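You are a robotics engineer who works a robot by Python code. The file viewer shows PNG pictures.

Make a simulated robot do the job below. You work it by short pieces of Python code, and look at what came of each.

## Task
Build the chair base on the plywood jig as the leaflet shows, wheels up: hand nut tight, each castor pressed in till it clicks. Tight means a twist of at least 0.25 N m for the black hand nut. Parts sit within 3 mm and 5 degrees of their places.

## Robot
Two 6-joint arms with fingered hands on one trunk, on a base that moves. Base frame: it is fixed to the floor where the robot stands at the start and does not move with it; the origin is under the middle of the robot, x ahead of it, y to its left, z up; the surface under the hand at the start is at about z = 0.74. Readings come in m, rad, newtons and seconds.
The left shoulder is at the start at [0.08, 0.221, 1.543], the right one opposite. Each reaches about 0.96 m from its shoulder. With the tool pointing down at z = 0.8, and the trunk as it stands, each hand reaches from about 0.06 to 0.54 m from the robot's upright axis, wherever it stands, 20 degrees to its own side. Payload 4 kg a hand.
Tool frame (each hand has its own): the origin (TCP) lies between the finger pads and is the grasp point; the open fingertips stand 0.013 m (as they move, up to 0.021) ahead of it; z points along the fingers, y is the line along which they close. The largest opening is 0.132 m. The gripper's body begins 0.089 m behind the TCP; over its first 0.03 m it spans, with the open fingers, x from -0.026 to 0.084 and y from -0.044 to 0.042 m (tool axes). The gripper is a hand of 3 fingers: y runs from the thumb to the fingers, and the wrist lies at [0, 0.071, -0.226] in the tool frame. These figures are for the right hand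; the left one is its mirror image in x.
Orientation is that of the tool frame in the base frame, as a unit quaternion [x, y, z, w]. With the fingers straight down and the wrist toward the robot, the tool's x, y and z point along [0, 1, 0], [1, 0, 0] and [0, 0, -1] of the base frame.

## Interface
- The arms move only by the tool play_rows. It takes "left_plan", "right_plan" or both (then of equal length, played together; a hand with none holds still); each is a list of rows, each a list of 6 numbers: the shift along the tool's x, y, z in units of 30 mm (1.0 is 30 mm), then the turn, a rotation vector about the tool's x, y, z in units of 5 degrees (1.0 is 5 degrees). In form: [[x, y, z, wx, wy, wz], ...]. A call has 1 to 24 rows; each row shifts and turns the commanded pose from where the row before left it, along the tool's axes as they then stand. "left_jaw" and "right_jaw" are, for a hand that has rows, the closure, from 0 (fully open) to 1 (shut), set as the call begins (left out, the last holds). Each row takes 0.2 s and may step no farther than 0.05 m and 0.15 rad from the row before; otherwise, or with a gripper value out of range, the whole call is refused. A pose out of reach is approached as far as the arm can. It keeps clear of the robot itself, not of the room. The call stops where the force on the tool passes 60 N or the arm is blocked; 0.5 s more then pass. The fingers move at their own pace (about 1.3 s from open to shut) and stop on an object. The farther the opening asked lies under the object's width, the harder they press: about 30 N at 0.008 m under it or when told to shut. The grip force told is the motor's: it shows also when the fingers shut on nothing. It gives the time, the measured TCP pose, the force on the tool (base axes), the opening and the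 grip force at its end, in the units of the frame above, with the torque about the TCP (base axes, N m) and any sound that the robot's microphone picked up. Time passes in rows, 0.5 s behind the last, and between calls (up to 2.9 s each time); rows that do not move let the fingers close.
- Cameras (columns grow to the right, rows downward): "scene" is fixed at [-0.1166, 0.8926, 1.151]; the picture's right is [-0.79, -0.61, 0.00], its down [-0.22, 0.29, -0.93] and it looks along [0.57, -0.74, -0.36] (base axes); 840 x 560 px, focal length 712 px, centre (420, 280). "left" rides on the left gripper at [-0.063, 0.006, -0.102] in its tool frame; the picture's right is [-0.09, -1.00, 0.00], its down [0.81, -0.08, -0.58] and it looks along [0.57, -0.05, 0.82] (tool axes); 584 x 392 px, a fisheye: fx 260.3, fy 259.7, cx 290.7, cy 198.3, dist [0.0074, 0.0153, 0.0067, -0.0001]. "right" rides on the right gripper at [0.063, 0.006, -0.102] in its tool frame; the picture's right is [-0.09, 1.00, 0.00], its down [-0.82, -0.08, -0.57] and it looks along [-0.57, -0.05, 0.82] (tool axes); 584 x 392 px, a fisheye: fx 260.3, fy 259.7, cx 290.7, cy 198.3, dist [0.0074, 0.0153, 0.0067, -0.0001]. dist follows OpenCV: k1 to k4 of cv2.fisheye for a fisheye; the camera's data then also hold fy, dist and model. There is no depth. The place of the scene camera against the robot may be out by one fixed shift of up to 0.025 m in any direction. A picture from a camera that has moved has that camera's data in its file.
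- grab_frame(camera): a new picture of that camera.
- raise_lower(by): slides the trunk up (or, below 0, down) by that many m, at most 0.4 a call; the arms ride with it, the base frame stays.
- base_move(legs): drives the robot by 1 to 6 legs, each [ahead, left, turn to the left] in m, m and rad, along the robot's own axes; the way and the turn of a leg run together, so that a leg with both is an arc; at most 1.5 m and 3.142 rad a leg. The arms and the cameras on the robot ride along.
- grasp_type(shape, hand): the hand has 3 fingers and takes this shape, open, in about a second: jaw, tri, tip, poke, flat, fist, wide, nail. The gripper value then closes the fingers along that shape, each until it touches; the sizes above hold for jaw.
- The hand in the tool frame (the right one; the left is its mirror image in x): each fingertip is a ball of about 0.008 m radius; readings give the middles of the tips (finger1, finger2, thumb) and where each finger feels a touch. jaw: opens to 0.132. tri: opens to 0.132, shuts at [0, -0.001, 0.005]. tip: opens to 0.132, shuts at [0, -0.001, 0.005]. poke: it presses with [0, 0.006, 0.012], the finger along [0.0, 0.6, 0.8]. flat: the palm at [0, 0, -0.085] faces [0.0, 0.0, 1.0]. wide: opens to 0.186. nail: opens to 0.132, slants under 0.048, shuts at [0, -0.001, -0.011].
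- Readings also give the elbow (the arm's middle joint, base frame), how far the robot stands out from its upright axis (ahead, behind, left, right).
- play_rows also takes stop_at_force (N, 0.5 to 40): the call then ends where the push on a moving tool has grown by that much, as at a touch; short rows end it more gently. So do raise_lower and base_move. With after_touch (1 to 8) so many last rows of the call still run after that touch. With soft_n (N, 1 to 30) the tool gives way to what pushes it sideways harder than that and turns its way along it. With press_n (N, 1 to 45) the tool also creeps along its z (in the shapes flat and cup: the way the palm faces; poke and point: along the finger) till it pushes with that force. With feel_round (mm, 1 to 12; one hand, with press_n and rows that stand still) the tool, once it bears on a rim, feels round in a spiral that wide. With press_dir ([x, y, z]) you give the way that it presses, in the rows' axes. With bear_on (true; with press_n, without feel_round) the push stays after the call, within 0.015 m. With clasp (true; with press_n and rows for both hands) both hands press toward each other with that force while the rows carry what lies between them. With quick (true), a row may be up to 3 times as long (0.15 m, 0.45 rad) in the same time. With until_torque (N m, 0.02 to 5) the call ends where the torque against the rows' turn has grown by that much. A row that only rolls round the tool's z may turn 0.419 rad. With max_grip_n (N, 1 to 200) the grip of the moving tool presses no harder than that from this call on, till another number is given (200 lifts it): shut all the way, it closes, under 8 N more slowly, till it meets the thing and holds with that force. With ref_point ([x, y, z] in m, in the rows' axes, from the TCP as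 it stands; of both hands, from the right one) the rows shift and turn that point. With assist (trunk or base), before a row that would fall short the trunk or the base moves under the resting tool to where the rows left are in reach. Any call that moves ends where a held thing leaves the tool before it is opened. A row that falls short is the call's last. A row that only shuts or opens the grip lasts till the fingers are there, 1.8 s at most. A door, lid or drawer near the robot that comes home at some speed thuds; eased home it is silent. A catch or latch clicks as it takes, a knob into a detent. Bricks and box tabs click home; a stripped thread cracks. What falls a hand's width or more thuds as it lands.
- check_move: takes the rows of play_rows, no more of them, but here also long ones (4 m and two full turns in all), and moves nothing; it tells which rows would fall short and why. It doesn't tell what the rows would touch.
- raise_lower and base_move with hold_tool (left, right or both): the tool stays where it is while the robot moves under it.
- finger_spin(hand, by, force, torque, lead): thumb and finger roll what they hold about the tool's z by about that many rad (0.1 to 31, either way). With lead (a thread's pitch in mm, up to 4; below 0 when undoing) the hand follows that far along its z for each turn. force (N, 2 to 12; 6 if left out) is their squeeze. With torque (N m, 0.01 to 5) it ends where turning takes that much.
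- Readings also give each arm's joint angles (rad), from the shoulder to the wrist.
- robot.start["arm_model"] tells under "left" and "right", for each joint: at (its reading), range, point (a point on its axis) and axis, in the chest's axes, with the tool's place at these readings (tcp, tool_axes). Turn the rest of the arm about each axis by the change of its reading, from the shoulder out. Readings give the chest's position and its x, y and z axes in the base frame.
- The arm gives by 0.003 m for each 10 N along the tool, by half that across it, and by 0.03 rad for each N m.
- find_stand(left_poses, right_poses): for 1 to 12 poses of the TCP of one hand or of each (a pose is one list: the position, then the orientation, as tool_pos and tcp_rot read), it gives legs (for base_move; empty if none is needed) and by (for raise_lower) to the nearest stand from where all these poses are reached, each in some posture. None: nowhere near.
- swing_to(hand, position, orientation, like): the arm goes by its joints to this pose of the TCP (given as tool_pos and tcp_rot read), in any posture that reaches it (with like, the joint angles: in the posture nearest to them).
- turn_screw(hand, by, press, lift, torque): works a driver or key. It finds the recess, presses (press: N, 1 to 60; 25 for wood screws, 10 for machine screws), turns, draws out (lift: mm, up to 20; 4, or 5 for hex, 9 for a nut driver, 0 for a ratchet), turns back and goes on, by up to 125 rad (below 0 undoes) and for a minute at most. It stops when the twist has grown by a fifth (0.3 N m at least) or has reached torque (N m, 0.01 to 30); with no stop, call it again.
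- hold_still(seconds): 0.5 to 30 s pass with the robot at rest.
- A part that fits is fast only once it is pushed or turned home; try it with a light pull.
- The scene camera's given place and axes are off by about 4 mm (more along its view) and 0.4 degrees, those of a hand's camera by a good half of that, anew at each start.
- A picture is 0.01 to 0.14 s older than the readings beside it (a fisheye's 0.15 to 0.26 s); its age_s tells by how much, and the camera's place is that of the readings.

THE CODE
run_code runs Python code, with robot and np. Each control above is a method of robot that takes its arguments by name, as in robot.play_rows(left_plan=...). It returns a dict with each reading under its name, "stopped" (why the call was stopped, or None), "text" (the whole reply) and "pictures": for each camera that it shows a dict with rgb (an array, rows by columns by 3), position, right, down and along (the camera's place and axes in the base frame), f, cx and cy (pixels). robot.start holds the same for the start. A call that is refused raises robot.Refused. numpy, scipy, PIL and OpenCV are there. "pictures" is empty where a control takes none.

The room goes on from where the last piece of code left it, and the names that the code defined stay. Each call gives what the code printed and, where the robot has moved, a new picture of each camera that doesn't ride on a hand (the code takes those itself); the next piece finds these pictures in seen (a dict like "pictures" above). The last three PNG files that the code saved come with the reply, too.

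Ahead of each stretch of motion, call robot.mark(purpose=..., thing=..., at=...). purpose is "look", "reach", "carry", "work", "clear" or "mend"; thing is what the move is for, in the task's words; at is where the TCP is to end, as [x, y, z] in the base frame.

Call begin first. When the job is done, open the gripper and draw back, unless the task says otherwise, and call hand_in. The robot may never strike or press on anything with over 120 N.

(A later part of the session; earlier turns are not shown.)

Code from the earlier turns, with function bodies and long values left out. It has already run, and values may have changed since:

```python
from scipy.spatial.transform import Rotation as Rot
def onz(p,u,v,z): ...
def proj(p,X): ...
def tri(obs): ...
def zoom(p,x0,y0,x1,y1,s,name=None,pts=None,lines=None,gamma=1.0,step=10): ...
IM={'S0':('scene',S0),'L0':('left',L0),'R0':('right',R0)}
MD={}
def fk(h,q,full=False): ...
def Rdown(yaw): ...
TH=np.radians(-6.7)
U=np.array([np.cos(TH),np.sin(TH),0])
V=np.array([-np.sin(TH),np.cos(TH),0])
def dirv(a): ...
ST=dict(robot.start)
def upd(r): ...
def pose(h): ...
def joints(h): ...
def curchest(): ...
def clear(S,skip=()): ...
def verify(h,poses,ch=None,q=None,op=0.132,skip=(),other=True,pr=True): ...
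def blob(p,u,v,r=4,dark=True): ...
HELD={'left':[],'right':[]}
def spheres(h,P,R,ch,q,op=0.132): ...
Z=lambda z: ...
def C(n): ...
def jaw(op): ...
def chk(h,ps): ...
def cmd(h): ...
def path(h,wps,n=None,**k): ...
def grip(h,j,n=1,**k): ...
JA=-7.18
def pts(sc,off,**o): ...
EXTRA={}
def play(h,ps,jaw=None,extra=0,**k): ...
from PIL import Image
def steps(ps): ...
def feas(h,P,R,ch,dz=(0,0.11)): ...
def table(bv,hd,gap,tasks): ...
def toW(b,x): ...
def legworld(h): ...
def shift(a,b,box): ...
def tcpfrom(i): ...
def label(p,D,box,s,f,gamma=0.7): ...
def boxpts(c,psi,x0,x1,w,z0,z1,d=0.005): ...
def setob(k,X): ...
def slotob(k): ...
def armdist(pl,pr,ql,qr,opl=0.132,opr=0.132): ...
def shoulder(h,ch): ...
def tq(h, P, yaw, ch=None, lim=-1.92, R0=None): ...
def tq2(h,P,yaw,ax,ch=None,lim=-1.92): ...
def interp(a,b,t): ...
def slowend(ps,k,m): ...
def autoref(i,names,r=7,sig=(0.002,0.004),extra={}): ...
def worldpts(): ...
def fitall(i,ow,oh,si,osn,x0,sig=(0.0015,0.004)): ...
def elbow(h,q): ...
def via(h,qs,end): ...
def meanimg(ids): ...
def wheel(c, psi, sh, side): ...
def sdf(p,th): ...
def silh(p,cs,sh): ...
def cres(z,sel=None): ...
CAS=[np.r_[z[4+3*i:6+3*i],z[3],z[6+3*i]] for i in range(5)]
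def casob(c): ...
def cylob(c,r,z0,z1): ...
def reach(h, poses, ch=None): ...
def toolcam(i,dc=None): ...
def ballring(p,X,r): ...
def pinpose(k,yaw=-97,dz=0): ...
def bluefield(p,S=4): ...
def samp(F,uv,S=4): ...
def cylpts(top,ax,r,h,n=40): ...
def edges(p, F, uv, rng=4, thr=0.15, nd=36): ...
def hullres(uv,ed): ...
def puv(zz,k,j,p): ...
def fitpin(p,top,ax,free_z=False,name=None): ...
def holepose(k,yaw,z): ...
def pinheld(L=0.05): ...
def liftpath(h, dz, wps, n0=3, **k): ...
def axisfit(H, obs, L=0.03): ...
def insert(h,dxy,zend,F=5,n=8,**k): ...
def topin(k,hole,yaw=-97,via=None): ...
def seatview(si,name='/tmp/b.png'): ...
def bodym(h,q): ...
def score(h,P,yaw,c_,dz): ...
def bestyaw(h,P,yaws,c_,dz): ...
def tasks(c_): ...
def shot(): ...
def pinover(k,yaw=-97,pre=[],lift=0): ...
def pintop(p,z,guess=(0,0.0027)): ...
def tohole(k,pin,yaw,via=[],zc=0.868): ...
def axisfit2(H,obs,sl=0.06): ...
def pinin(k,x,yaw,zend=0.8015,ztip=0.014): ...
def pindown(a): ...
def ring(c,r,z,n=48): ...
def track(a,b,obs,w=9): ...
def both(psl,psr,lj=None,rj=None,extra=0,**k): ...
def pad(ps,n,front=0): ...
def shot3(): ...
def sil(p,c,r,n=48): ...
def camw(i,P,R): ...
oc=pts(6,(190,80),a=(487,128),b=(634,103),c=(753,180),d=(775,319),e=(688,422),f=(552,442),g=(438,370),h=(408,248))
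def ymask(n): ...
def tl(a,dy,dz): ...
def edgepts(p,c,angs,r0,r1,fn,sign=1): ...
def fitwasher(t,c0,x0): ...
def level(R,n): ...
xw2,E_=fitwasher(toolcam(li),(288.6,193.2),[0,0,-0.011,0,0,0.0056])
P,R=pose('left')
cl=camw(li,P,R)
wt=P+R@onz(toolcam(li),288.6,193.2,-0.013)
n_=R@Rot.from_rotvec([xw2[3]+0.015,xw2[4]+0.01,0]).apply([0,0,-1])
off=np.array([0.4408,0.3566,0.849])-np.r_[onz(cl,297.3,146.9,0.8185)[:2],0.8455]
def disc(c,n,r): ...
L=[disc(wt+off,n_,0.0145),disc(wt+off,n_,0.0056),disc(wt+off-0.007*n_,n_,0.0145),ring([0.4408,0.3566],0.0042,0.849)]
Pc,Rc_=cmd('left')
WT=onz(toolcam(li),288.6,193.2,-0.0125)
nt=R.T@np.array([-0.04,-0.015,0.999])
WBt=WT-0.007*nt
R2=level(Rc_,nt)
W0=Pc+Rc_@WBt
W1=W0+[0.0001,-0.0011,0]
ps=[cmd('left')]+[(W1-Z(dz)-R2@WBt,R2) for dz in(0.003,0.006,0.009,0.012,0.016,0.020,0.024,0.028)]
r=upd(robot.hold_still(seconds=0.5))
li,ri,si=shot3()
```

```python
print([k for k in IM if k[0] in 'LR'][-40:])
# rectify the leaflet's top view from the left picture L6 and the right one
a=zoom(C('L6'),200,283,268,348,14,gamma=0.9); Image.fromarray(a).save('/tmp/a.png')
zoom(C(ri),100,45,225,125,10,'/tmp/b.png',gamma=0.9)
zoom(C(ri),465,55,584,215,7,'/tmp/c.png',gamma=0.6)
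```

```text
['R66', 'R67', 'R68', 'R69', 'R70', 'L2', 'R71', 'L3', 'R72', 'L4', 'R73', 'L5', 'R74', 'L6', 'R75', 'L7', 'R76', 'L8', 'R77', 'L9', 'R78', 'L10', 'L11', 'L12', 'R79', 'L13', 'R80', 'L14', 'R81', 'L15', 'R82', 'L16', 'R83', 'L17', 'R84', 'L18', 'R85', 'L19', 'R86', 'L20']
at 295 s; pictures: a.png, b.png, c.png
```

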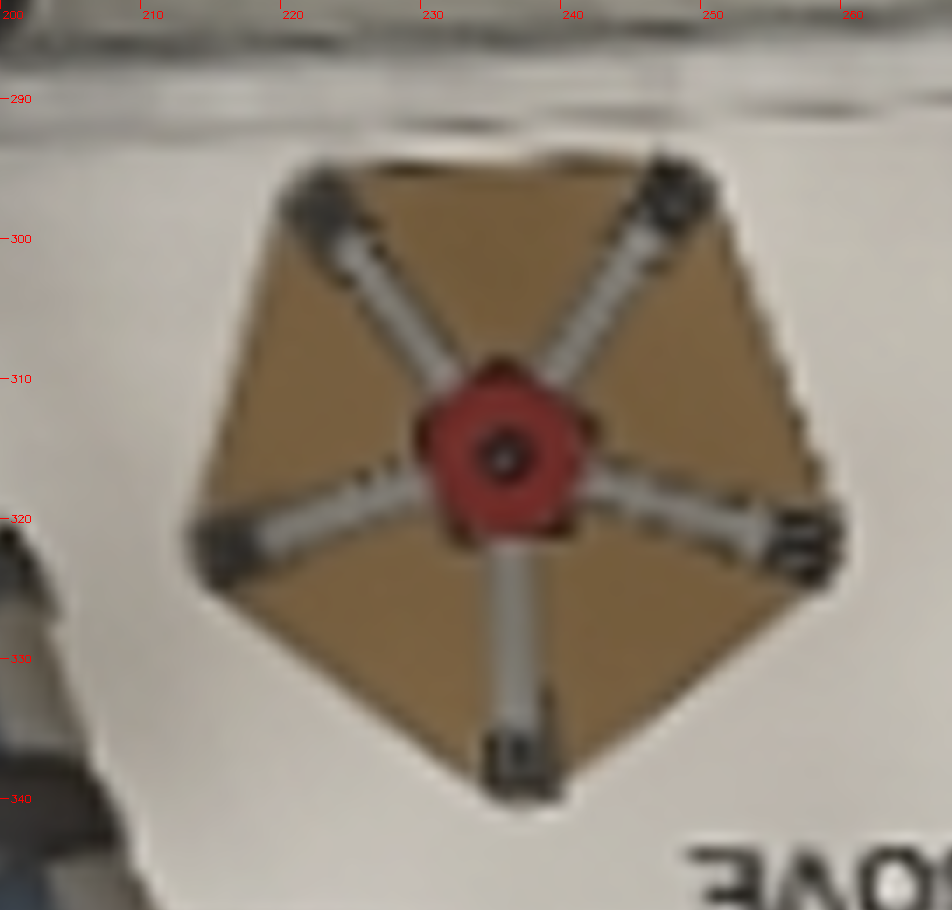

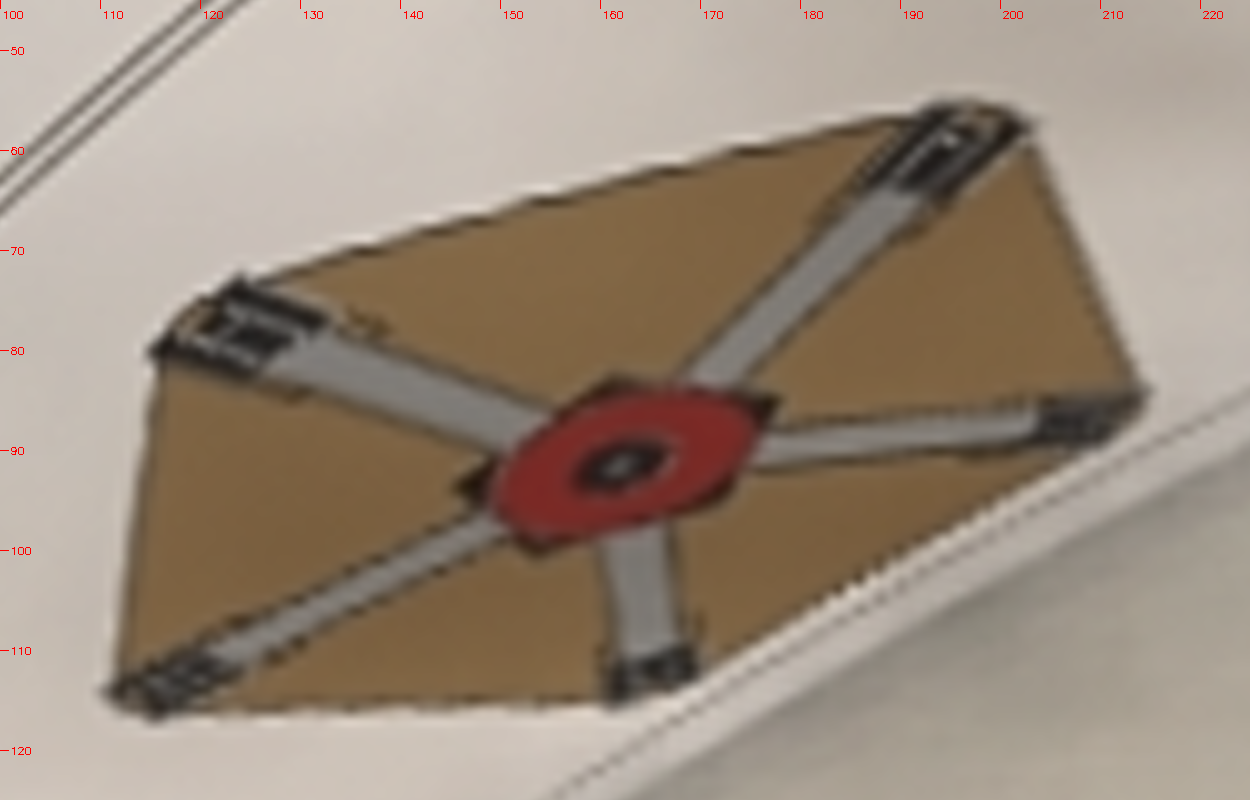

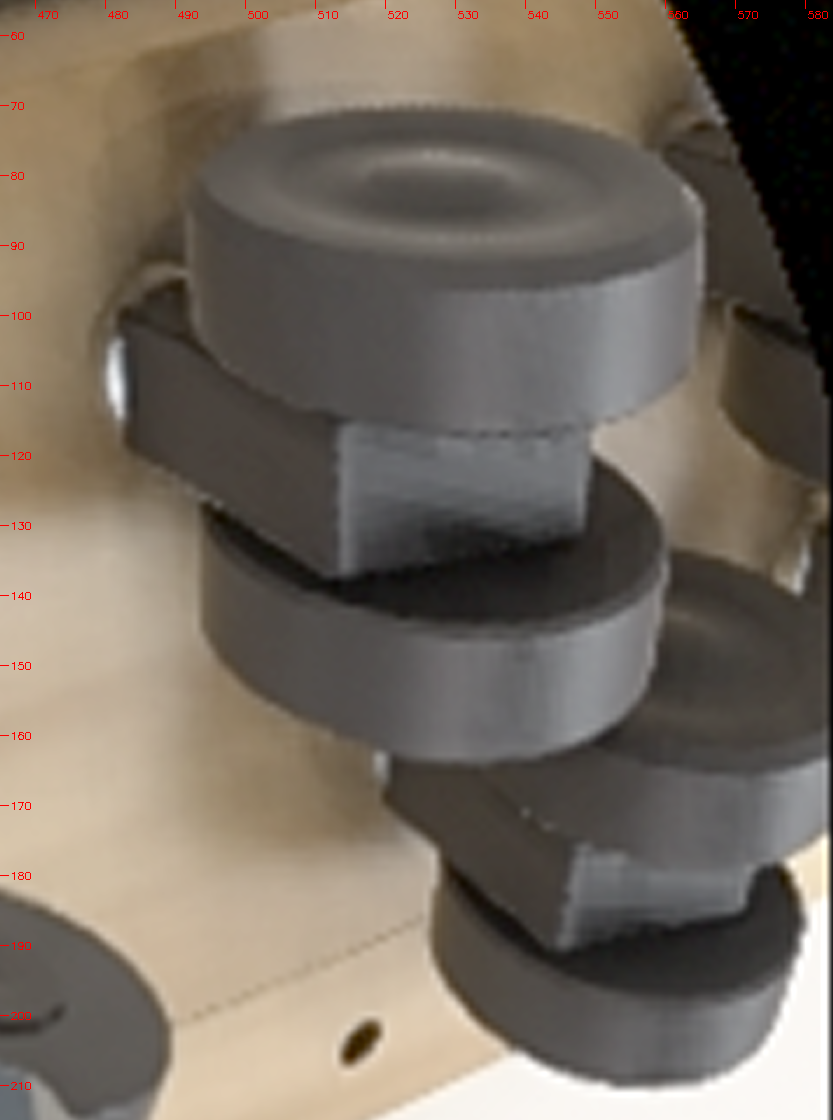

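```python
for h in('right','left'): print(h,{k:np.round(v,4).tolist() for k,v in MD[h].items()})
for h in('right','left'):
    p,T,pts_,axs=fk(h,np.zeros(6),True); print(h,p.round(4),T.round(3).tolist()); print(pts_.round(4)); print(axs.round(3))
```

```text
right {'at': [-0.1552, 0.7615, 0.5726, 0.1106, -2.022, 0.1677], 'rng': [[-1.8675, 1.8675], [-1.1519, 2.1642], [0.0349, 2.5656], [-2.8623, 2.8623], [-2.0071, 2.0071], [-3.002, 3.002]], 'pt': [[0.0748, -0.2229, 0.1037], [0.0751, -0.2228, 0.0001], [0.3587, -0.1782, -0.2442], [0.4552, -0.1631, -0.3064], [0.6787, -0.1281, -0.3602], [0.634, -0.128, -0.414]], 'ax': [[0.0032, 0.0013, -1.0], [0.1545, -0.988, -0.0008], [0.1545, -0.988, -0.0008], [0.9612, 0.1505, -0.2312], [0.1283, -0.9858, -0.1081], [-0.6389, 0.0012, -0.7693]], 'tcp': [0.6092, -0.1278, -0.5862], 'T': [[0.0001, 1.0, 0.005], [1.0, -0.0001, 0.0015], [0.0015, 0.005, -1.0]]}
left {'at': [0.7133, 0.5555, 0.9406, -0.4824, -2.0111, -0.8055], 'rng': [[-1.8675, 1.8675], [-1.1519, 2.1642], [0.0349, 2.5656], [-2.8623, 2.8623], [-2.0071, 2.0071], [-3.002, 3.002]], 'pt': [[0.0748, 0.2188, 0.1043], [0.0751, 0.2189, 0.0007], [0.25, 0.3698, -0.2972], [0.3305, 0.4394, -0.3428], [0.5059, 0.5912, -0.3594], [0.4612, 0.5913, -0.4133]], 'ax': [[-0.0032, -0.0013, 1.0], [0.6544, -0.7562, 0.0011], [0.6544, -0.7562, 0.0011], [-0.7543, -0.6526, 0.0714], [0.555, -0.692, -0.4617], [0.6388, -0.001, 0.7694]], 'tcp': [0.4364, 0.5915, -0.5854], 'T': [[-0.0002, 1.0, 0.0053], [1.0, 0.0002, 0.0015], [0.0015, 0.0053, -1.0]]}
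right [ 0.169  -0.2216 -0.9349] [[-0.0, 0.764, 0.645], [1.0, -0.001, 0.001], [0.001, 0.645, -0.764]]
[[ 0.0748 -0.2229  0.1037]
 [ 0.0751 -0.2228  0.0001]
 [ 0.1143 -0.2223 -0.3748]
 [ 0.0767 -0.2221 -0.4844]
 [ 0.0774 -0.2218 -0.7169]
 [ 0.0776 -0.2217 -0.7868]]
[[ 0.003  0.001 -1.   ]
 [-0.    -1.    -0.001]
 [-0.    -1.    -0.001]
 [ 0.003  0.001 -1.   ]
 [ 0.    -1.    -0.001]
 [ 0.003  0.001 -1.   ]]
left [ 0.169   0.2201 -0.9343] [[-0.0, 0.764, 0.645], [1.0, -0.001, 0.001], [0.001, 0.645, -0.764]]
[[ 0.0748  0.2188  0.1043]
 [ 0.0751  0.2189  0.0007]
 [ 0.1142  0.2194 -0.3742]
 [ 0.0767  0.2196 -0.4838]
 [ 0.0774  0.2199 -0.7163]
 [ 0.0777  0.22   -0.7863]]
[[-0.003 -0.001  1.   ]
 [ 0.    -1.    -0.001]
 [ 0.    -1.    -0.001]
 [-0.003 -0.001  1.   ]
 [ 0.    -1.    -0.001]
 [-0.003 -0.001  1.   ]]
at 295 s; pictures: none, as the robot has not moved
```

```python
p0_,T0_,pts0,_=fk('right',np.zeros(6),True); WTL=T0_.T@(pts0[4]-p0_); WTL[0]=0
UA=np.array([0.0392,-0.3749]); FA=np.array([-0.0369,-0.3421]); lu,lf=np.linalg.norm(UA),np.linalg.norm(FA); au,af=np.arctan2(UA[1],UA[0]),np.arctan2(FA[1],FA[0])
def aik(h,P,R,cx,cy,cz,hd):
    # P (...,3), R (...,3,3); chest x,y,z,heading broadcast; gives q (...,6), margin
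    sg=1 if h=='left' else -1; W=P+R@WTL; dx,dy=W[...,0]-cx,W[...,1]-cy; c,s=np.cos(hd),np.sin(hd)
    x=c*dx+s*dy-0.0775; y=-s*dx+c*dy-sg*0.221; z=W[...,2]-cz; r=np.hypot(x,y); phi=np.arctan2(y,x); D=np.hypot(r,z)
    cb=(D*D-lu*lu-lf*lf)/(2*lu*lf); b=np.arccos(np.clip(cb,-1,1)); q2=b-(af-au); q1=np.arctan2(z,r)-np.arctan2(lf*np.sin(b),lu+lf*np.cos(b))-au
    H=phi+hd; t=q1+q2; ch_,sh_,ct,st_=np.cos(H),np.sin(H),np.cos(t),np.sin(t); o=0*ch_*ct
    A=np.stack([np.stack([ch_*ct,sh_*ct,st_+o],-1),np.stack([-sh_+o,ch_+o,o],-1),np.stack([-ch_*st_,-sh_*st_,ct+o],-1)],-2)
    M=A@R@T0_.T; be=np.arccos(np.clip(M[...,2,2],-1,1)); al=np.arctan2(M[...,1,2],M[...,0,2]); ga=np.arctan2(M[...,2,1],-M[...,2,0])
    q=np.stack([sg*phi+o,q1+o,q2+o,sg*al,-be,sg*ga],-1); rng=MD[h]['rng']; m=np.minimum(q-rng[:,0],rng[:,1]-q).min(-1)
    er=lu*np.cos(au+q1); ex=0.075+er*np.cos(phi); ey=-(0.221+sg*er*np.sin(phi))
    bd=np.hypot(np.maximum(ex+0.061,0),np.maximum(-ey-0.119,0))-0.07; bd=np.where((ex<0.16)&(ey>-0.4),np.minimum(bd,np.maximum(-ey-0.15,ex-0.16)),bd)
    m=np.minimum(np.minimum(m,q[...,2]-0.35),(bd+0.008)*8); m=np.minimum(m,be-0.25)
    return q,np.where(cb>1,-1,m)
ch=curchest(); hd0=np.arctan2(ch[1][1,0],ch[1][0,0])
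for h in('left','right'): print(aik(h,*pose(h),*ch[0],hd0)[0].round(2),joints(h))
def Rg(yaw,lean): return Rdown(yaw)@Rot.from_euler('y',lean,degrees=True).as_matrix()
us=np.array([-0.08,-0.04,0,0.04,0.08]); vs=np.arange(-0.02,0.301,0.04); hs=np.arange(-20,41,10); zs_=np.arange(1.25,1.59,0.055)
GU,GV,GH,GZ=np.meshgrid(us,vs,hs,zs_,indexing='ij'); GX=U[0]*GU+V[0]*GV; GY=U[1]*GU+V[1]*GV; GHD=np.radians(GH)+TH
print(TH, GU.shape)
def marg(h,P,R,dz=(0,0.05)):
    Q,M=zip(*[aik(h,P+Z(d),R,GX,GY,GZ,GHD) for d in dz]); return Q[0],np.min(M,0)
TRAIL=0.015
grips={'A173':(173,(-30,-15,0,15,30)),'A-7':(-7,(-30,-15,0,15,30)),'T':(-97,(0,))}
PK={}; PL={}
for h in('left','right'):
  for g,(y,ls) in grips.items():
    for l in ls:
        for i in range(5): PK[h,g,l,i]=marg(h,np.r_[CAS[i][:2],0.804],Rg(y,l))
        for k in range(5):
            a=JA+72*k; PL[h,g,l,k]=marg(h,np.r_[(EXTRA['S%d'%k]+TRAIL*dirv(a))[:2],0.836],Rg(y+a+97,l))
# best per socket at one stand (same trunk height), with the worst castor among the three nearest
best={}
for k in range(5):
    opts=[]
    for (h,g,l,kk),(q,m) in PL.items():
        if kk!=k: continue
        mp=np.sort([np.where(np.abs(PK[h,g,l,i][0][...,5]-q[...,5])<2.6,PK[h,g,l,i][1],-1) for i in range(5)],0)[-2]
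        opts.append(((h,g,l),np.minimum(m,mp)))
    A=np.array([o[1] for o in opts]); best[k]=(A.max(0),A.argmax(0),[o[0] for o in opts])
    print(k,'best anywhere',A.max().round(2),{o[0]:int((o[1]>0.1).sum()) for o in opts if (o[1]>0.1).sum()})
tot=np.min([best[k][0].max(-1) for k in range(5)],0)
for j in np.argsort(-tot.ravel())[:8]:
    ix=np.unravel_index(j,tot.shape); print('u',us[ix[0]],'v',vs[ix[1]].round(2),'hd',hs[ix[2]],tot[ix].round(2),[(best[k][2][best[k][1][ix][best[k][0][ix].argmax()]],zs_[best[k][0][ix].argmax()].round(2),best[k][0][ix].max().round(2)) for k in range(5)])
```

```text
[ 0.07 -0.33  1.93 -0.54 -1.79 -1.27] [ 0.08  -0.328  1.934 -0.539 -1.787 -1.278]
[-0.58  0.38  1.15  0.49 -1.01  2.31] [-0.583  0.384  1.145  0.487 -1.011  2.314]
-0.11693705988362008 (5, 9, 7, 7)
0 best anywhere 0.56 {('left', 'A173', -30): 57, ('left', 'A173', -15): 323, ('left', 'A173', 0): 787, ('left', 'A173', 15): 1233, ('left', 'A173', 30): 1224, ('left', 'A-7', -30): 62, ('left', 'A-7', -15): 22, ('left', 'A-7', 0): 1, ('right', 'A173', -30): 139, ('right', 'A173', -15): 267, ('right', 'A173', 0): 344, ('right', 'A173', 15): 228, ('right', 'A173', 30): 79, ('right', 'A-7', -30): 5, ('right', 'A-7', -15): 7, ('right', 'A-7', 0): 2, ('right', 'T', 0): 2}
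1 best anywhere 0.39 {('left', 'A173', -15): 10, ('left', 'A173', 0): 83, ('left', 'A173', 15): 238, ('left', 'A173', 30): 276, ('left', 'A-7', -30): 15, ('left', 'A-7', -15): 14, ('left', 'A-7', 0): 1, ('right', 'A173', -15): 9, ('right', 'A173', 0): 68, ('right', 'A173', 15): 123, ('right', 'A173', 30): 70, ('right', 'A-7', -30): 4, ('right', 'A-7', -15): 7, ('right', 'A-7', 0): 3}
2 best anywhere 0.27 {('left', 'A173', 30): 1, ('left', 'A-7', -30): 9, ('left', 'A-7', -15): 1, ('left', 'T', 0): 9, ('right', 'A173', 0): 4, ('right', 'A173', 15): 5, ('right', 'A173', 30): 17, ('right', 'A-7', -15): 7, ('right', 'A-7', 0): 4, ('right', 'T', 0): 28}
3 best anywhere 0.41 {('left', 'A173', -30): 31, ('left', 'A173', -15): 68, ('left', 'A173', 0): 59, ('left', 'A173', 15): 21, ('left', 'A-7', -15): 1, ('left', 'A-7', 0): 1, ('left', 'T', 0): 32, ('right', 'A173', -30): 71, ('right', 'A173', -15): 13, ('right', 'A173', 0): 17, ('right', 'A173', 15): 6, ('right', 'A-7', -30): 5, ('right', 'A-7', -15): 7, ('right', 'A-7', 0): 5, ('right', 'A-7', 15): 10, ('right', 'A-7', 30): 2, ('right', 'T', 0): 47}
4 best anywhere 0.67 {('left', 'A173', -30): 445, ('left', 'A173', -15): 787, ('left', 'A173', 0): 1069, ('left', 'A173', 15): 1130, ('left', 'A173', 30): 920, ('left', 'A-7', -30): 9, ('left', 'A-7', -15): 1, ('left', 'T', 0): 25, ('right', 'A173', -30): 625, ('right', 'A173', -15): 789, ('right', 'A173', 0): 906, ('right', 'A173', 15): 945, ('right', 'A173', 30): 910, ('right', 'A-7', 0): 2, ('right', 'A-7', 15): 9, ('right', 'A-7', 30): 9, ('right', 'T', 0): 1366}
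u 0.04 v 0.22 hd 40 0.2 [(('right', 'A173', -15), np.float64(1.52), np.float64(0.42)), (('right', 'A173', 0), np.float64(1.47), np.float64(0.21)), (('right', 'A173', 30), np.float64(1.58), np.float64(0.2)), (('right', 'T', 0), np.float64(1.58), np.float64(0.38)), (('right', 'A173', 30), np.float64(1.58), np.float64(0.27))]
u -0.08 v 0.22 hd 40 0.19 [(('right', 'A173', 0), np.float64(1.47), np.float64(0.35)), (('right', 'A173', 15), np.float64(1.36), np.float64(0.19)), (('right', 'T', 0), np.float64(1.58), np.float64(0.25)), (('right', 'A173', -30), np.float64(1.58), np.float64(0.25)), (('right', 'A173', -30), np.float64(1.52), np.float64(0.32))]
u 0.0 v 0.22 hd 40 0.18 [(('right', 'A173', -15), np.float64(1.47), np.float64(0.39)), (('right', 'A173', 0), np.float64(1.41), np.float64(0.18)), (('right', 'T', 0), np.float64(1.58), np.float64(0.23)), (('right', 'T', 0), np.float64(1.58), np.float64(0.41)), (('right', 'T', 0), np.float64(1.58), np.float64(0.41))]
u 0.08 v 0.26 hd -20 0.17 [(('left', 'A173', 15), np.float64(1.52), np.float64(0.42)), (('left', 'A173', 15), np.float64(1.58), np.float64(0.17)), (('left', 'A-7', -30), np.float64(1.47), np.float64(0.22)), (('left', 'A173', 15), np.float64(1.47), np.float64(0.28)), (('left', 'A173', 0), np.float64(1.52), np.float64(0.6))]
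u 0.04 v 0.26 hd 30 0.17 [(('right', 'A173', -15), np.float64(1.52), np.float64(0.45)), (('right', 'A173', 0), np.float64(1.47), np.float64(0.27)), (('right', 'A173', 30), np.float64(1.58), np.float64(0.17)), (('right', 'T', 0), np.float64(1.58), np.float64(0.39)), (('right', 'T', 0), np.float64(1.58), np.float64(0.37))]
u 0.08 v 0.22 hd -10 0.16 [(('left', 'A173', 30), np.float64(1.41), np.float64(0.46)), (('left', 'A173', 15), np.float64(1.58), np.float64(0.16)), (('left', 'A-7', -30), np.float64(1.47), np.float64(0.17)), (('left', 'A173', 0), np.float64(1.47), np.float64(0.28)), (('left', 'A173', 15), np.float64(1.47), np.float64(0.54))]
u 0.04 v 0.26 hd -20 0.15 [(('left', 'A173', 30), np.float64(1.41), np.float64(0.43)), (('left', 'A173', 15), np.float64(1.58), np.float64(0.15)), (('left', 'A-7', -30), np.float64(1.41), np.float64(0.17)), (('left', 'A173', 0), np.float64(1.52), np.float64(0.41)), (('left', 'A173', 0), np.float64(1.47), np.float64(0.54))]
u 0.0 v 0.26 hd 30 0.14 [(('right', 'A173', -15), np.float64(1.47), np.float64(0.52)), (('right', 'A173', 15), np.float64(1.47), np.float64(0.26)), (('right', 'A173', 30), np.float64(1.58), np.float64(0.14)), (('right', 'T', 0), np.float64(1.58), np.float64(0.32)), (('right', 'T', 0), np.float64(1.58), np.float64(0.42))]
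at 295 s; pictures: none, as the robot has not moved
```

```python
Pc,Rc_=cmd('left')
robot.mark(purpose='carry',thing='washer',at=(Pc-Z(0.004)).round(4).tolist())
r=play('left',[cmd('left'),(Pc-Z(0.002),Rc_),(Pc-Z(0.004),Rc_)],stop_at_force=1.5); print(r.get('left_touch'))
robot.mark(purpose='clear',thing='washer',at=[0.50,0.60,0.93])
r=grip('left',jaw(0.036),n=1)
li,ri,si=shot3()
zoom(toolcam(li),220,120,360,250,8,'/tmp/a.png',gamma=0.8); zoom(C(si),280,245,355,315,14,'/tmp/b.png',gamma=0.8)
```

```text
STOPPED stopped in row 2 (left hand): the force on the tool changed by as much as was asked; the commanded pose now lies on the row's line, as far along as the tool got
  >> stopped in row 2 (left hand): the force on the tool changed by as much as was asked; the commanded pose now lies on the row's line, as far along as the tool got
left P [0.4455 0.3581 0.8199] yaw -71.55 tilt [-7.25 -2.57] F [-0.5, 0.9, -0.8] T [0.02, -0.03, -0.02] w 0.0194 g 4.8 q [ 0.08 -0.33  1.93 -0.54 -1.79 -1.28]
[[-0.0093, 0.0125, -0.0108], [0.0084, 0.0098, -0.0106], [-0.0016, -0.0122, -0.0106]]
left P [0.4457 0.3578 0.8202] yaw -71.55 tilt [-7.25 -2.57] F [0.8, -0.3, -0.4] T [0.0, -0.02, -0.01] w 0.036 g 0.0 q [ 0.08 -0.33  1.93 -0.54 -1.79 -1.28]
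  tips [[-0.0114, 0.0262, -0.0105], [0.0126, 0.0261, -0.0111], [-0.0002, -0.0266, -0.0121]] touch None
at 297 s; pictures: scene, a.png, b.png
```

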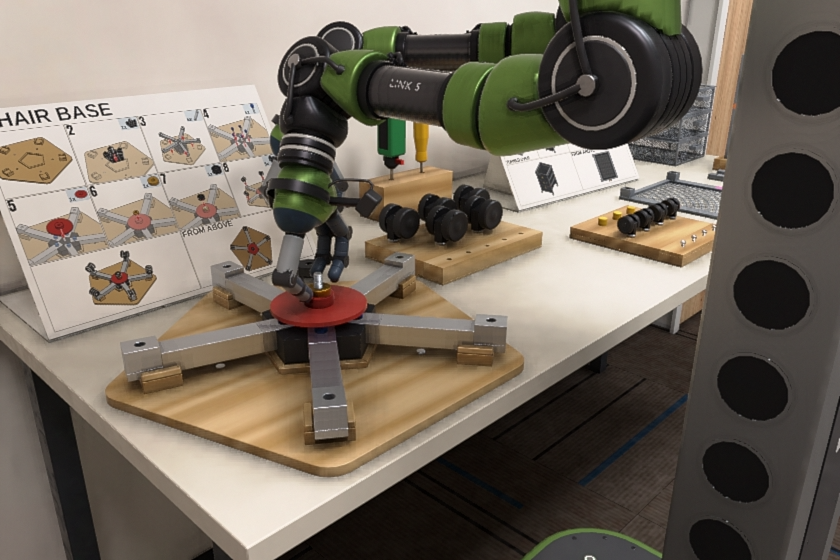

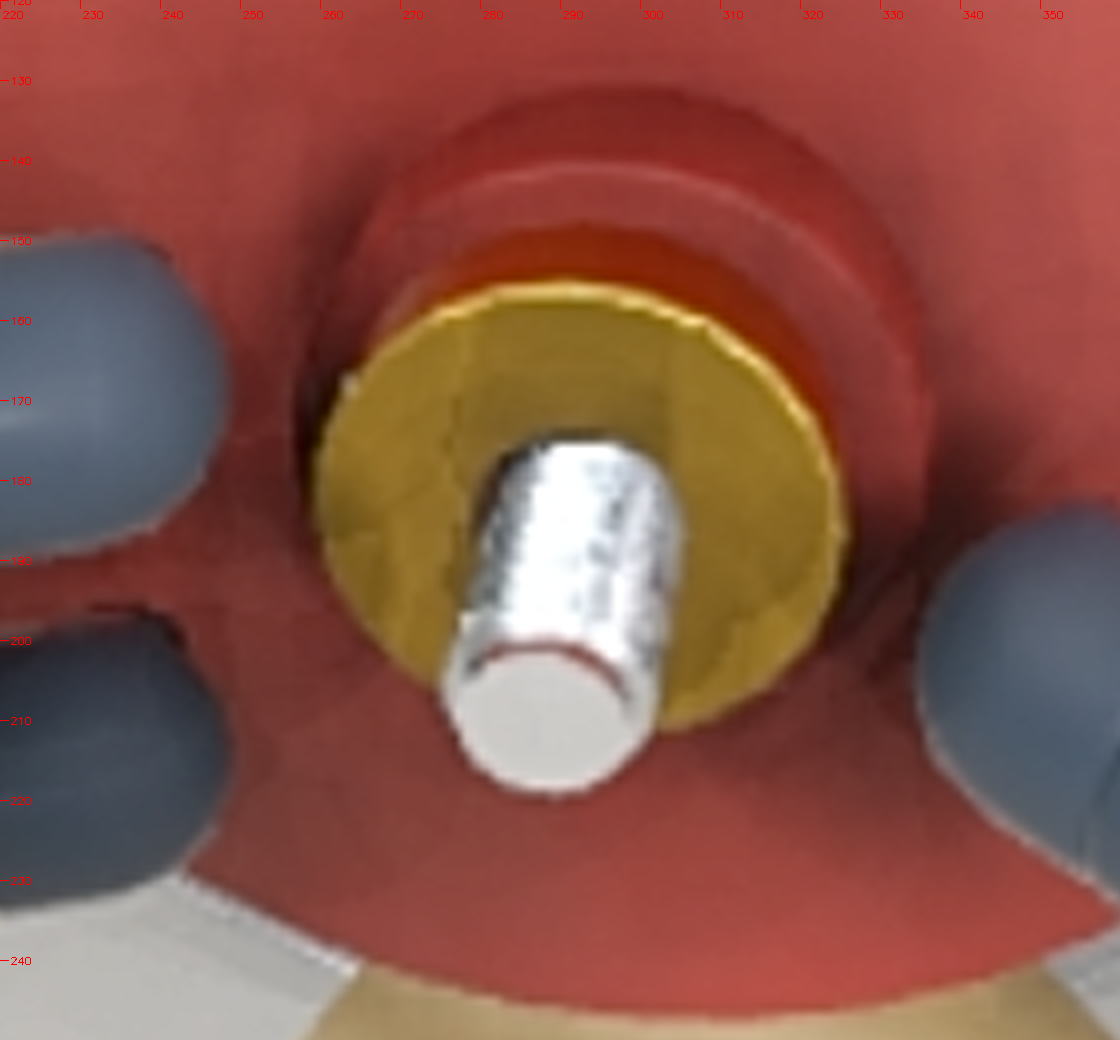

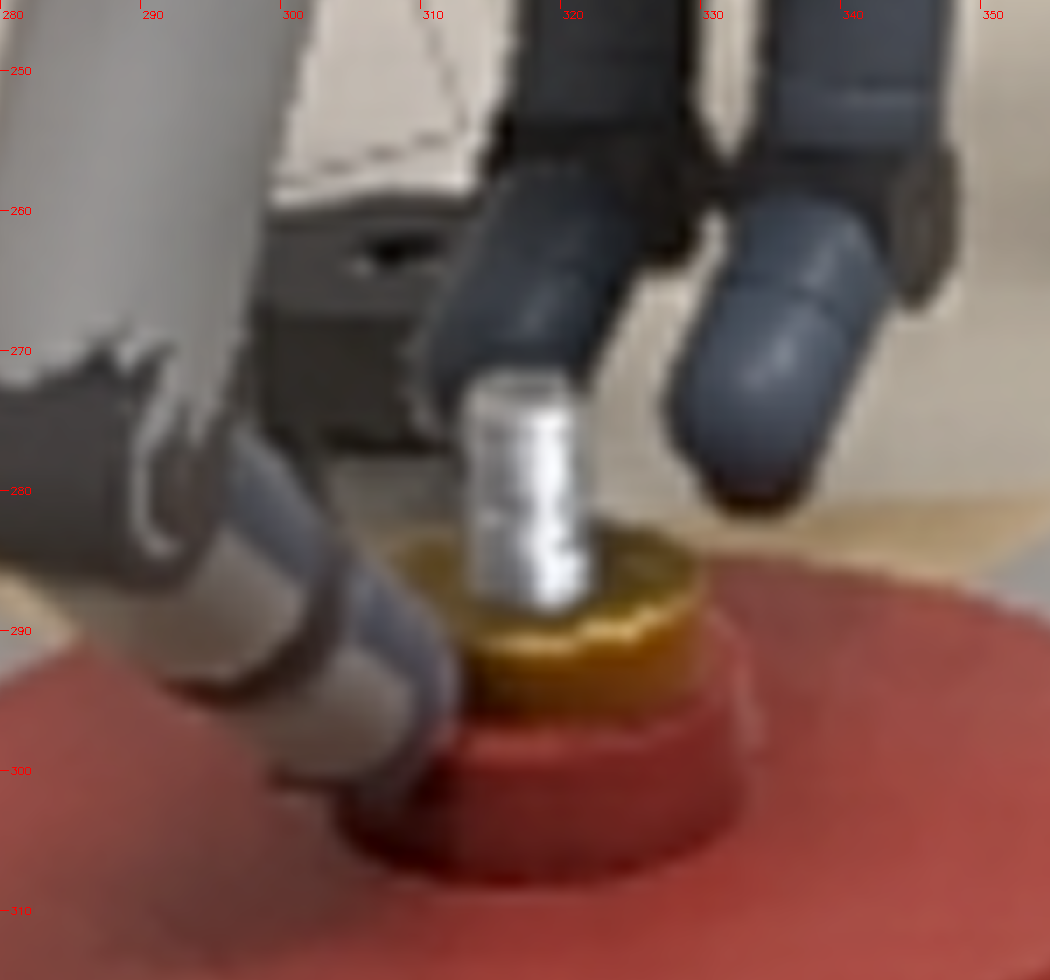

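```python
print(shift('R70',ri,(240,80,340,170)))
cr=camw(ri,*pose('right')); sh=shift('R70',ri,(240,80,340,170))
Xn=np.array([onz(cr,*(np.array(v)+sh),0.759) for v in oc.values()]); NC=Xn.mean(0); print(NC,pose('right')[0],cmd('right')[0])
Pc,Rc_=cmd('right'); YN=-110.8
TN=np.r_[(Pc+(NC-pose('right')[0]))[:2],0.7565]; print(TN)
psr=path('right',[np.r_[TN[:2],0.79,YN,0,0],np.r_[TN,YN,0,0]],v=0.012,blend=0.01); 
PL0=np.array([0.50,0.61,0.93])
psl=liftpath('left',0.042,[np.r_[0.465,0.46,0.905,-85,-2,-1],np.r_[PL0,-100,0,0]],v=0.036)
n=max(len(psl),len(psr)+3)-1; psr=pad(psr,n,n+1-len(psr)); psl=pad(psl,n)
steps(psl); steps(psr); verify('left',psl,op=0.06,skip=('stud','boss','plate')); verify('right',psr,op=0.058); chk('left',psl); chk('right',psr)
d=armdist(psl,psr,joints('left'),joints('right'),0.06,0.1); print(n)
print(clear(spheres('right',*pose('right'),curchest(),joints('right'),0.132)))
```

```text
[-0.34 -0.1 ]
[0.6375 0.1841 0.759 ] [0.6366 0.1835 0.8349] [0.6375 0.185  0.835 ]
[0.6384 0.1856 0.7565]
max step 0.035 m 0.078 rad
max step 0.011 m 0.017 rad
left 12 rows; ikerr 0.0000 margin (0.12, 4, 3) dq 0.16 clear (0.003, 'set4', 'ftip', 0) other arm 0.148 qend [ 0.74 -0.03  1.96 -0.47 -1.41 -2.42]
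right 12 rows; ikerr 0.0000 margin (0.66, 2, 12) dq 0.07 clear (0.02, 'leaf1', 'cam', 12) other arm 0.132 qend [-0.57  0.51  0.7   0.68 -0.78  2.  ]
every row is in reach
every row is in reach
arms (0.149, 'wrist', 'hand', 0)
12
(0.05, 'cas0', 'finger')
at 297 s; pictures: scene
```

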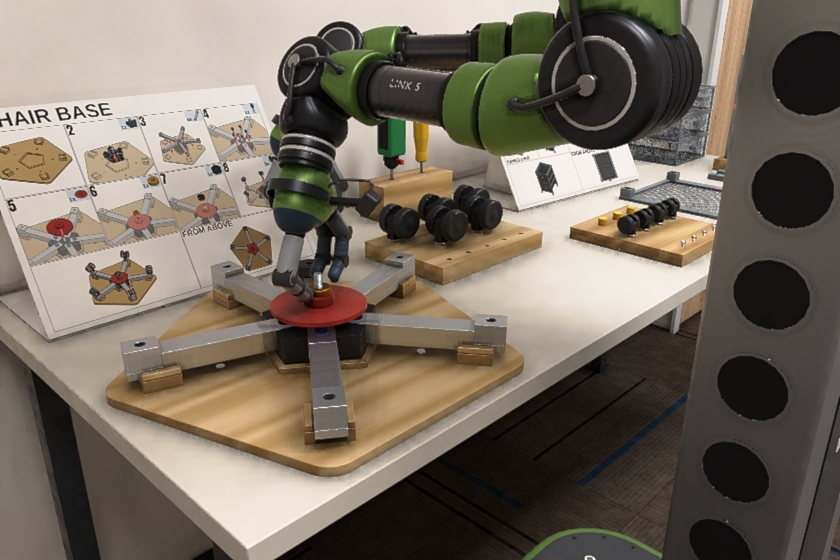

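```python
robot.mark(purpose='reach',thing='black hand nut',at=TN.round(4).tolist())
r=upd(robot.grasp_type(shape='tip',hand='right')); print(r['right_fingertips'],r['right_gripper_width'])
psr2=[(P+Z(0.003*min(1,i/6)),R) for i,(P,R) in enumerate(psr)]
r=both(psl,psr2,rj=jaw(0.056),extra=2); print(r['right_fingertips'],r.get('right_touch'))
li,ri,si=shot3()
t=toolcam(ri); zoom(t,180,90,400,260,5.5,'/tmp/a.png',lines=[sil(t,np.array(c),0.008) for c in ST['right_fingertips']],gamma=0.7); zoom(C(si),260,220,360,300,11,'/tmp/b.png',gamma=0.7)
```

```text
[[0.012, 0.0717, 0.0067], [-0.0126, 0.0729, 0.0051], [-0.0001, -0.0735, 0.0047]] 0.1313
left P [0.5012 0.6097 0.9321] yaw -99.76 tilt [-0.09  0.24] F [0.7, -0.1, -0.3] T [-0.01, 0.0, -0.02] w 0.0359 g 0.0 q [ 0.75 -0.04  1.97 -0.47 -1.42 -2.43]
right P [0.6382 0.1852 0.7594] yaw -110.62 tilt [-0.32  0.17] F [0.2, -0.1, -0.1] T [-0.01, -0.02, 0.0] w 0.0562 g 0.1 q [-0.57  0.49  0.75  0.65 -0.81  2.03]
[[0.0122, 0.0366, 0.0048], [-0.0118, 0.0348, 0.0047], [-0.0003, -0.0363, 0.0037]] None
at 301 s; pictures: scene, a.png, b.png
```

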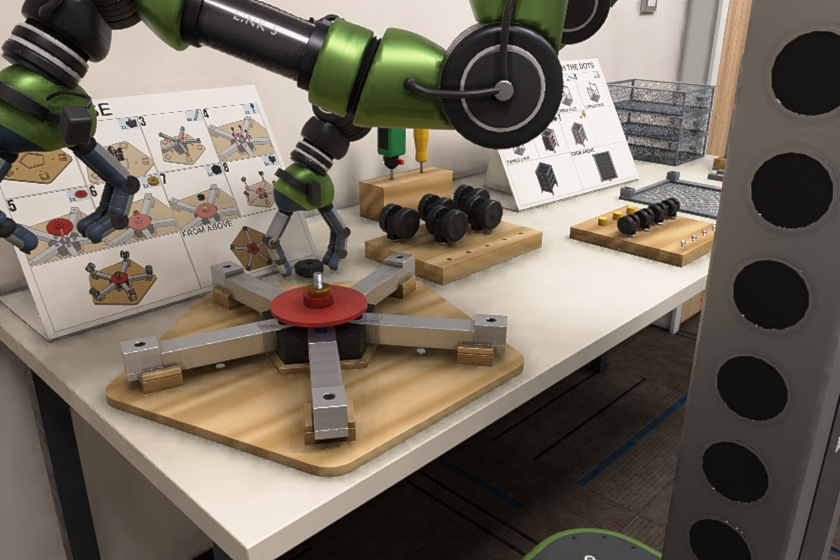

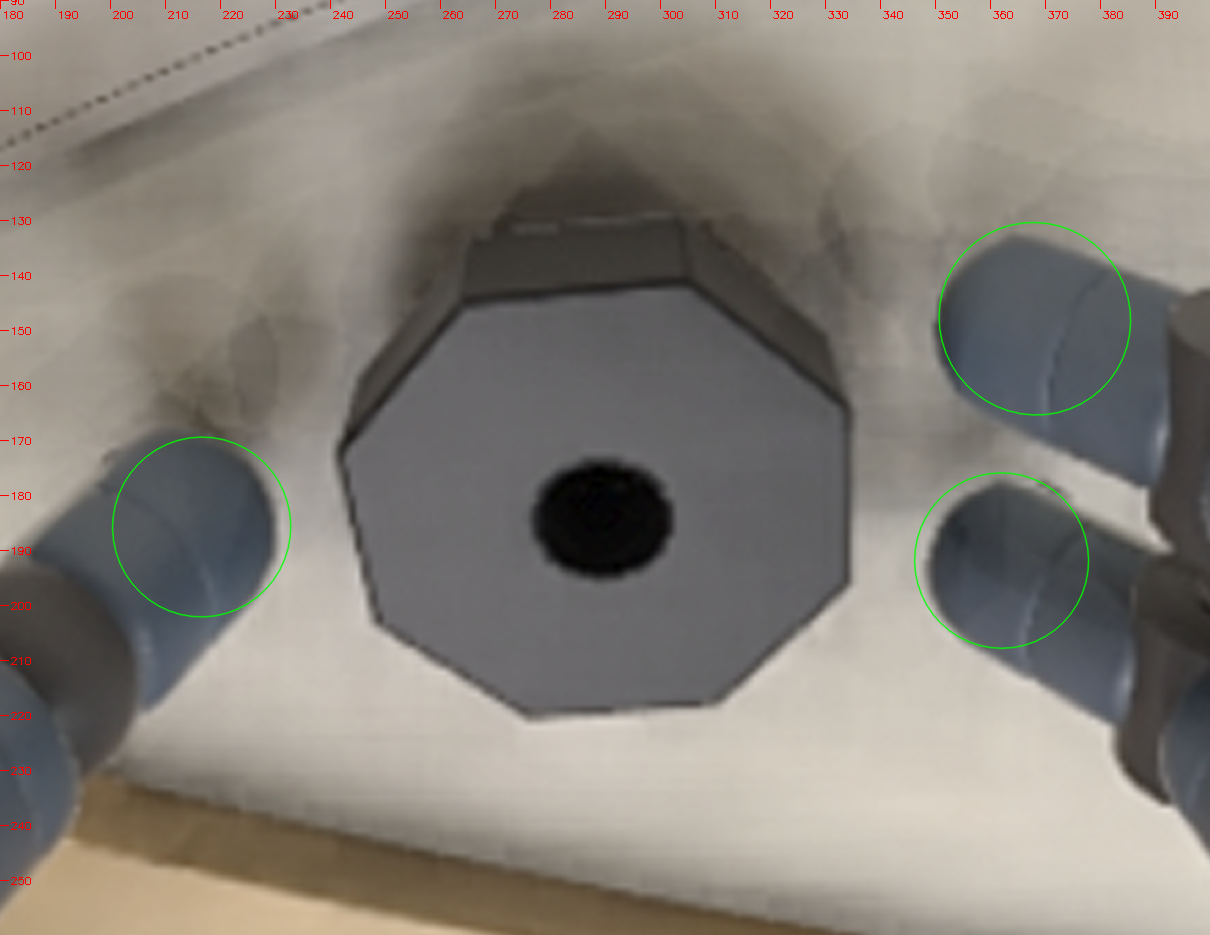

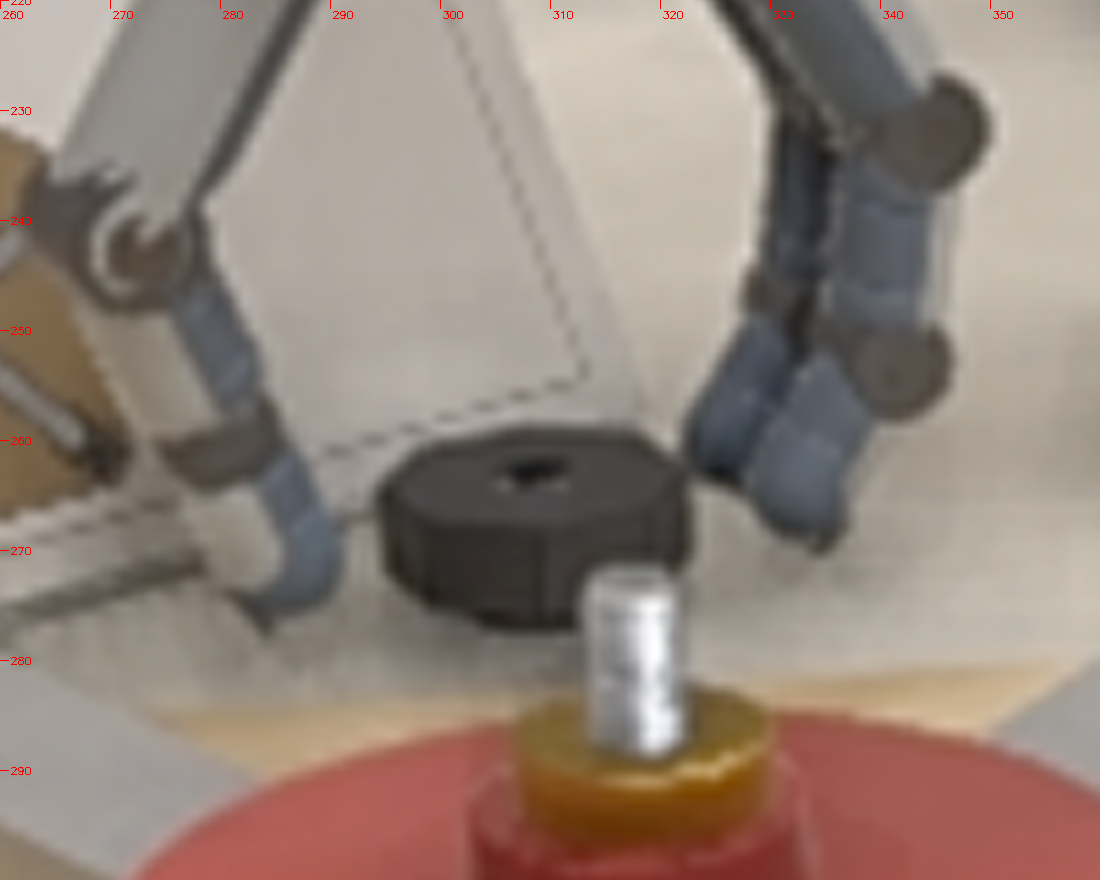

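```python
oc2=pts(5.5,(180,90),a=(466,304),b=(691,286),c=(851,412),d=(850,582),e=(717,703),f=(528,718),g=(378,623),h=(339,457))
c2=camw(ri,*pose('right'))
X=[tri([(cr,*(np.array(oc[k])+sh)),(c2,*oc2[k])]) for k in oc2]; Xn=np.array([x[0] for x in X]); print(Xn.round(4),[x[1][0] for x in X]); print(Xn.mean(0).round(4),np.linalg.norm(Xn-Xn.mean(0),axis=1).mean())
t=toolcam(ri); zt=pose('right')[0][2]-Xn[:,2].mean()
for z in(zt,zt-0.002,zt+0.002):
    Xt=np.array([onz(t,*v,z) for v in oc2.values()]); c=Xt.mean(0); print(c.round(4),np.linalg.norm(Xt-c,axis=1).mean().round(4),(np.degrees(np.arctan2(Xt[:,1]-c[1],Xt[:,0]-c[0]))%45).mean().round(1))
Xb=onz(t,*oc2['b'],zt)
for dz in(0.012,0.014,0.016,0.018): print(dz,proj(t,Xb+[0,0,dz]).round(1),end=' ')
print('seen',180+681/5.5,90+216/5.5)
```

```text
[[0.6611 0.1844 0.7647]
 [0.6544 0.1694 0.7624]
 [0.6399 0.1624 0.7633]
 [0.6223 0.1687 0.7597]
 [0.6167 0.1839 0.7618]
 [0.6237 0.1992 0.7635]
 [0.6394 0.2051 0.7649]
 [0.6538 0.1999 0.7638]] [0.0009, 0.0009, 0.001, 0.001, 0.001, 0.001, 0.0009, 0.0009]
[0.6389 0.1841 0.763 ] 0.02184233836610215
[ 0.001  -0.0003 -0.0036] 0.0216 22.8
[ 0.0023 -0.0002 -0.0056] 0.0212 22.8
[-0.0002 -0.0005 -0.0016] 0.022 22.8
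0.012 [[304.2 131.6]] 0.014 [[304.  130.1]] 0.016 [[303.8 128.6]] 0.018 [[303.6 127.1]] seen 303.8181818181818 129.27272727272728
at 301 s; pictures: none, as the robot has not moved
```

```python
r=grip('right',1.0,n=3,max_grip_n=15)
li,ri,si=shot3()
t=toolcam(ri); zoom(t,200,110,380,240,6.5,'/tmp/a.png',gamma=0.7)
hn=blob(t,289.5,184,r=19); NG=onz(t,*hn,-0.0025); print(hn,NG)
HELD['right']=[(np.array([0,0,0.006]),0.0125)]+[(np.array([0.014*np.cos(a),0.014*np.sin(a),0.005]),0.008) for a in np.arange(8)*np.pi/4]
setob('washer',cylob(np.array([0.4408,0.3565,0]),0.0145,0.822,0.829))
YS=-62; SR=np.array([0.4400,0.3586,0.8455]); TH_=np.r_[(SR-Rdown(YS)@NG)[:2],0.871]
ps=liftpath('right',0.04,[np.r_[0.585,0.225,0.86,-100,0,0],np.r_[TH_[:2]+[0.03,-0.028],0.888,-67,0,0],np.r_[TH_,YS,0,0]],v=0.034,blend=0.03); ps=slowend(ps,2,3)
steps(ps); verify('right',ps,op=0.04); chk('right',ps); print(np.array([p[0] for p in ps]).round(3))
```

```text
right P [0.6382 0.1852 0.7592] yaw -110.62 tilt [-0.43  0.19] F [1.6, -0.7, 0.4] T [0.0, -0.02, 0.0] w 0.0361 g 14.8 q [-0.57  0.49  0.75  0.65 -0.81  2.03]
  tips [[0.0119, 0.0255, 0.0045], [-0.0123, 0.0261, 0.0047], [-0.0004, -0.0256, 0.0032]] touch [[0.0085, 0.0221, 0.0054], [-0.009, 0.022, 0.004], [0.0005, -0.0182, 0.0038]]
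(np.float64(291.62), np.float64(186.02)) [-0.0004  0.0005 -0.0025]
max step 0.033 m 0.121 rad
right 14 rows; ikerr 0.0000 margin (0.62, 4, 11) dq 0.12 clear (0.007, 'stud', 'held', 14) other arm 0.064 qend [-1.01  0.4   1.23  0.65 -1.36  1.92]
every row is in reach
[[0.638 0.186 0.76 ]
 [0.638 0.186 0.767]
 [0.638 0.186 0.781]
 [0.638 0.186 0.8  ]
 [0.625 0.196 0.815]
 [0.605 0.21  0.838]
 [0.583 0.227 0.857]
 [0.56  0.248 0.866]
 [0.536 0.271 0.872]
 [0.511 0.293 0.878]
 [0.487 0.315 0.884]
 [0.463 0.338 0.882]
 [0.452 0.348 0.877]
 [0.445 0.355 0.874]
 [0.44  0.359 0.871]]
at 302 s; pictures: scene, a.png
```

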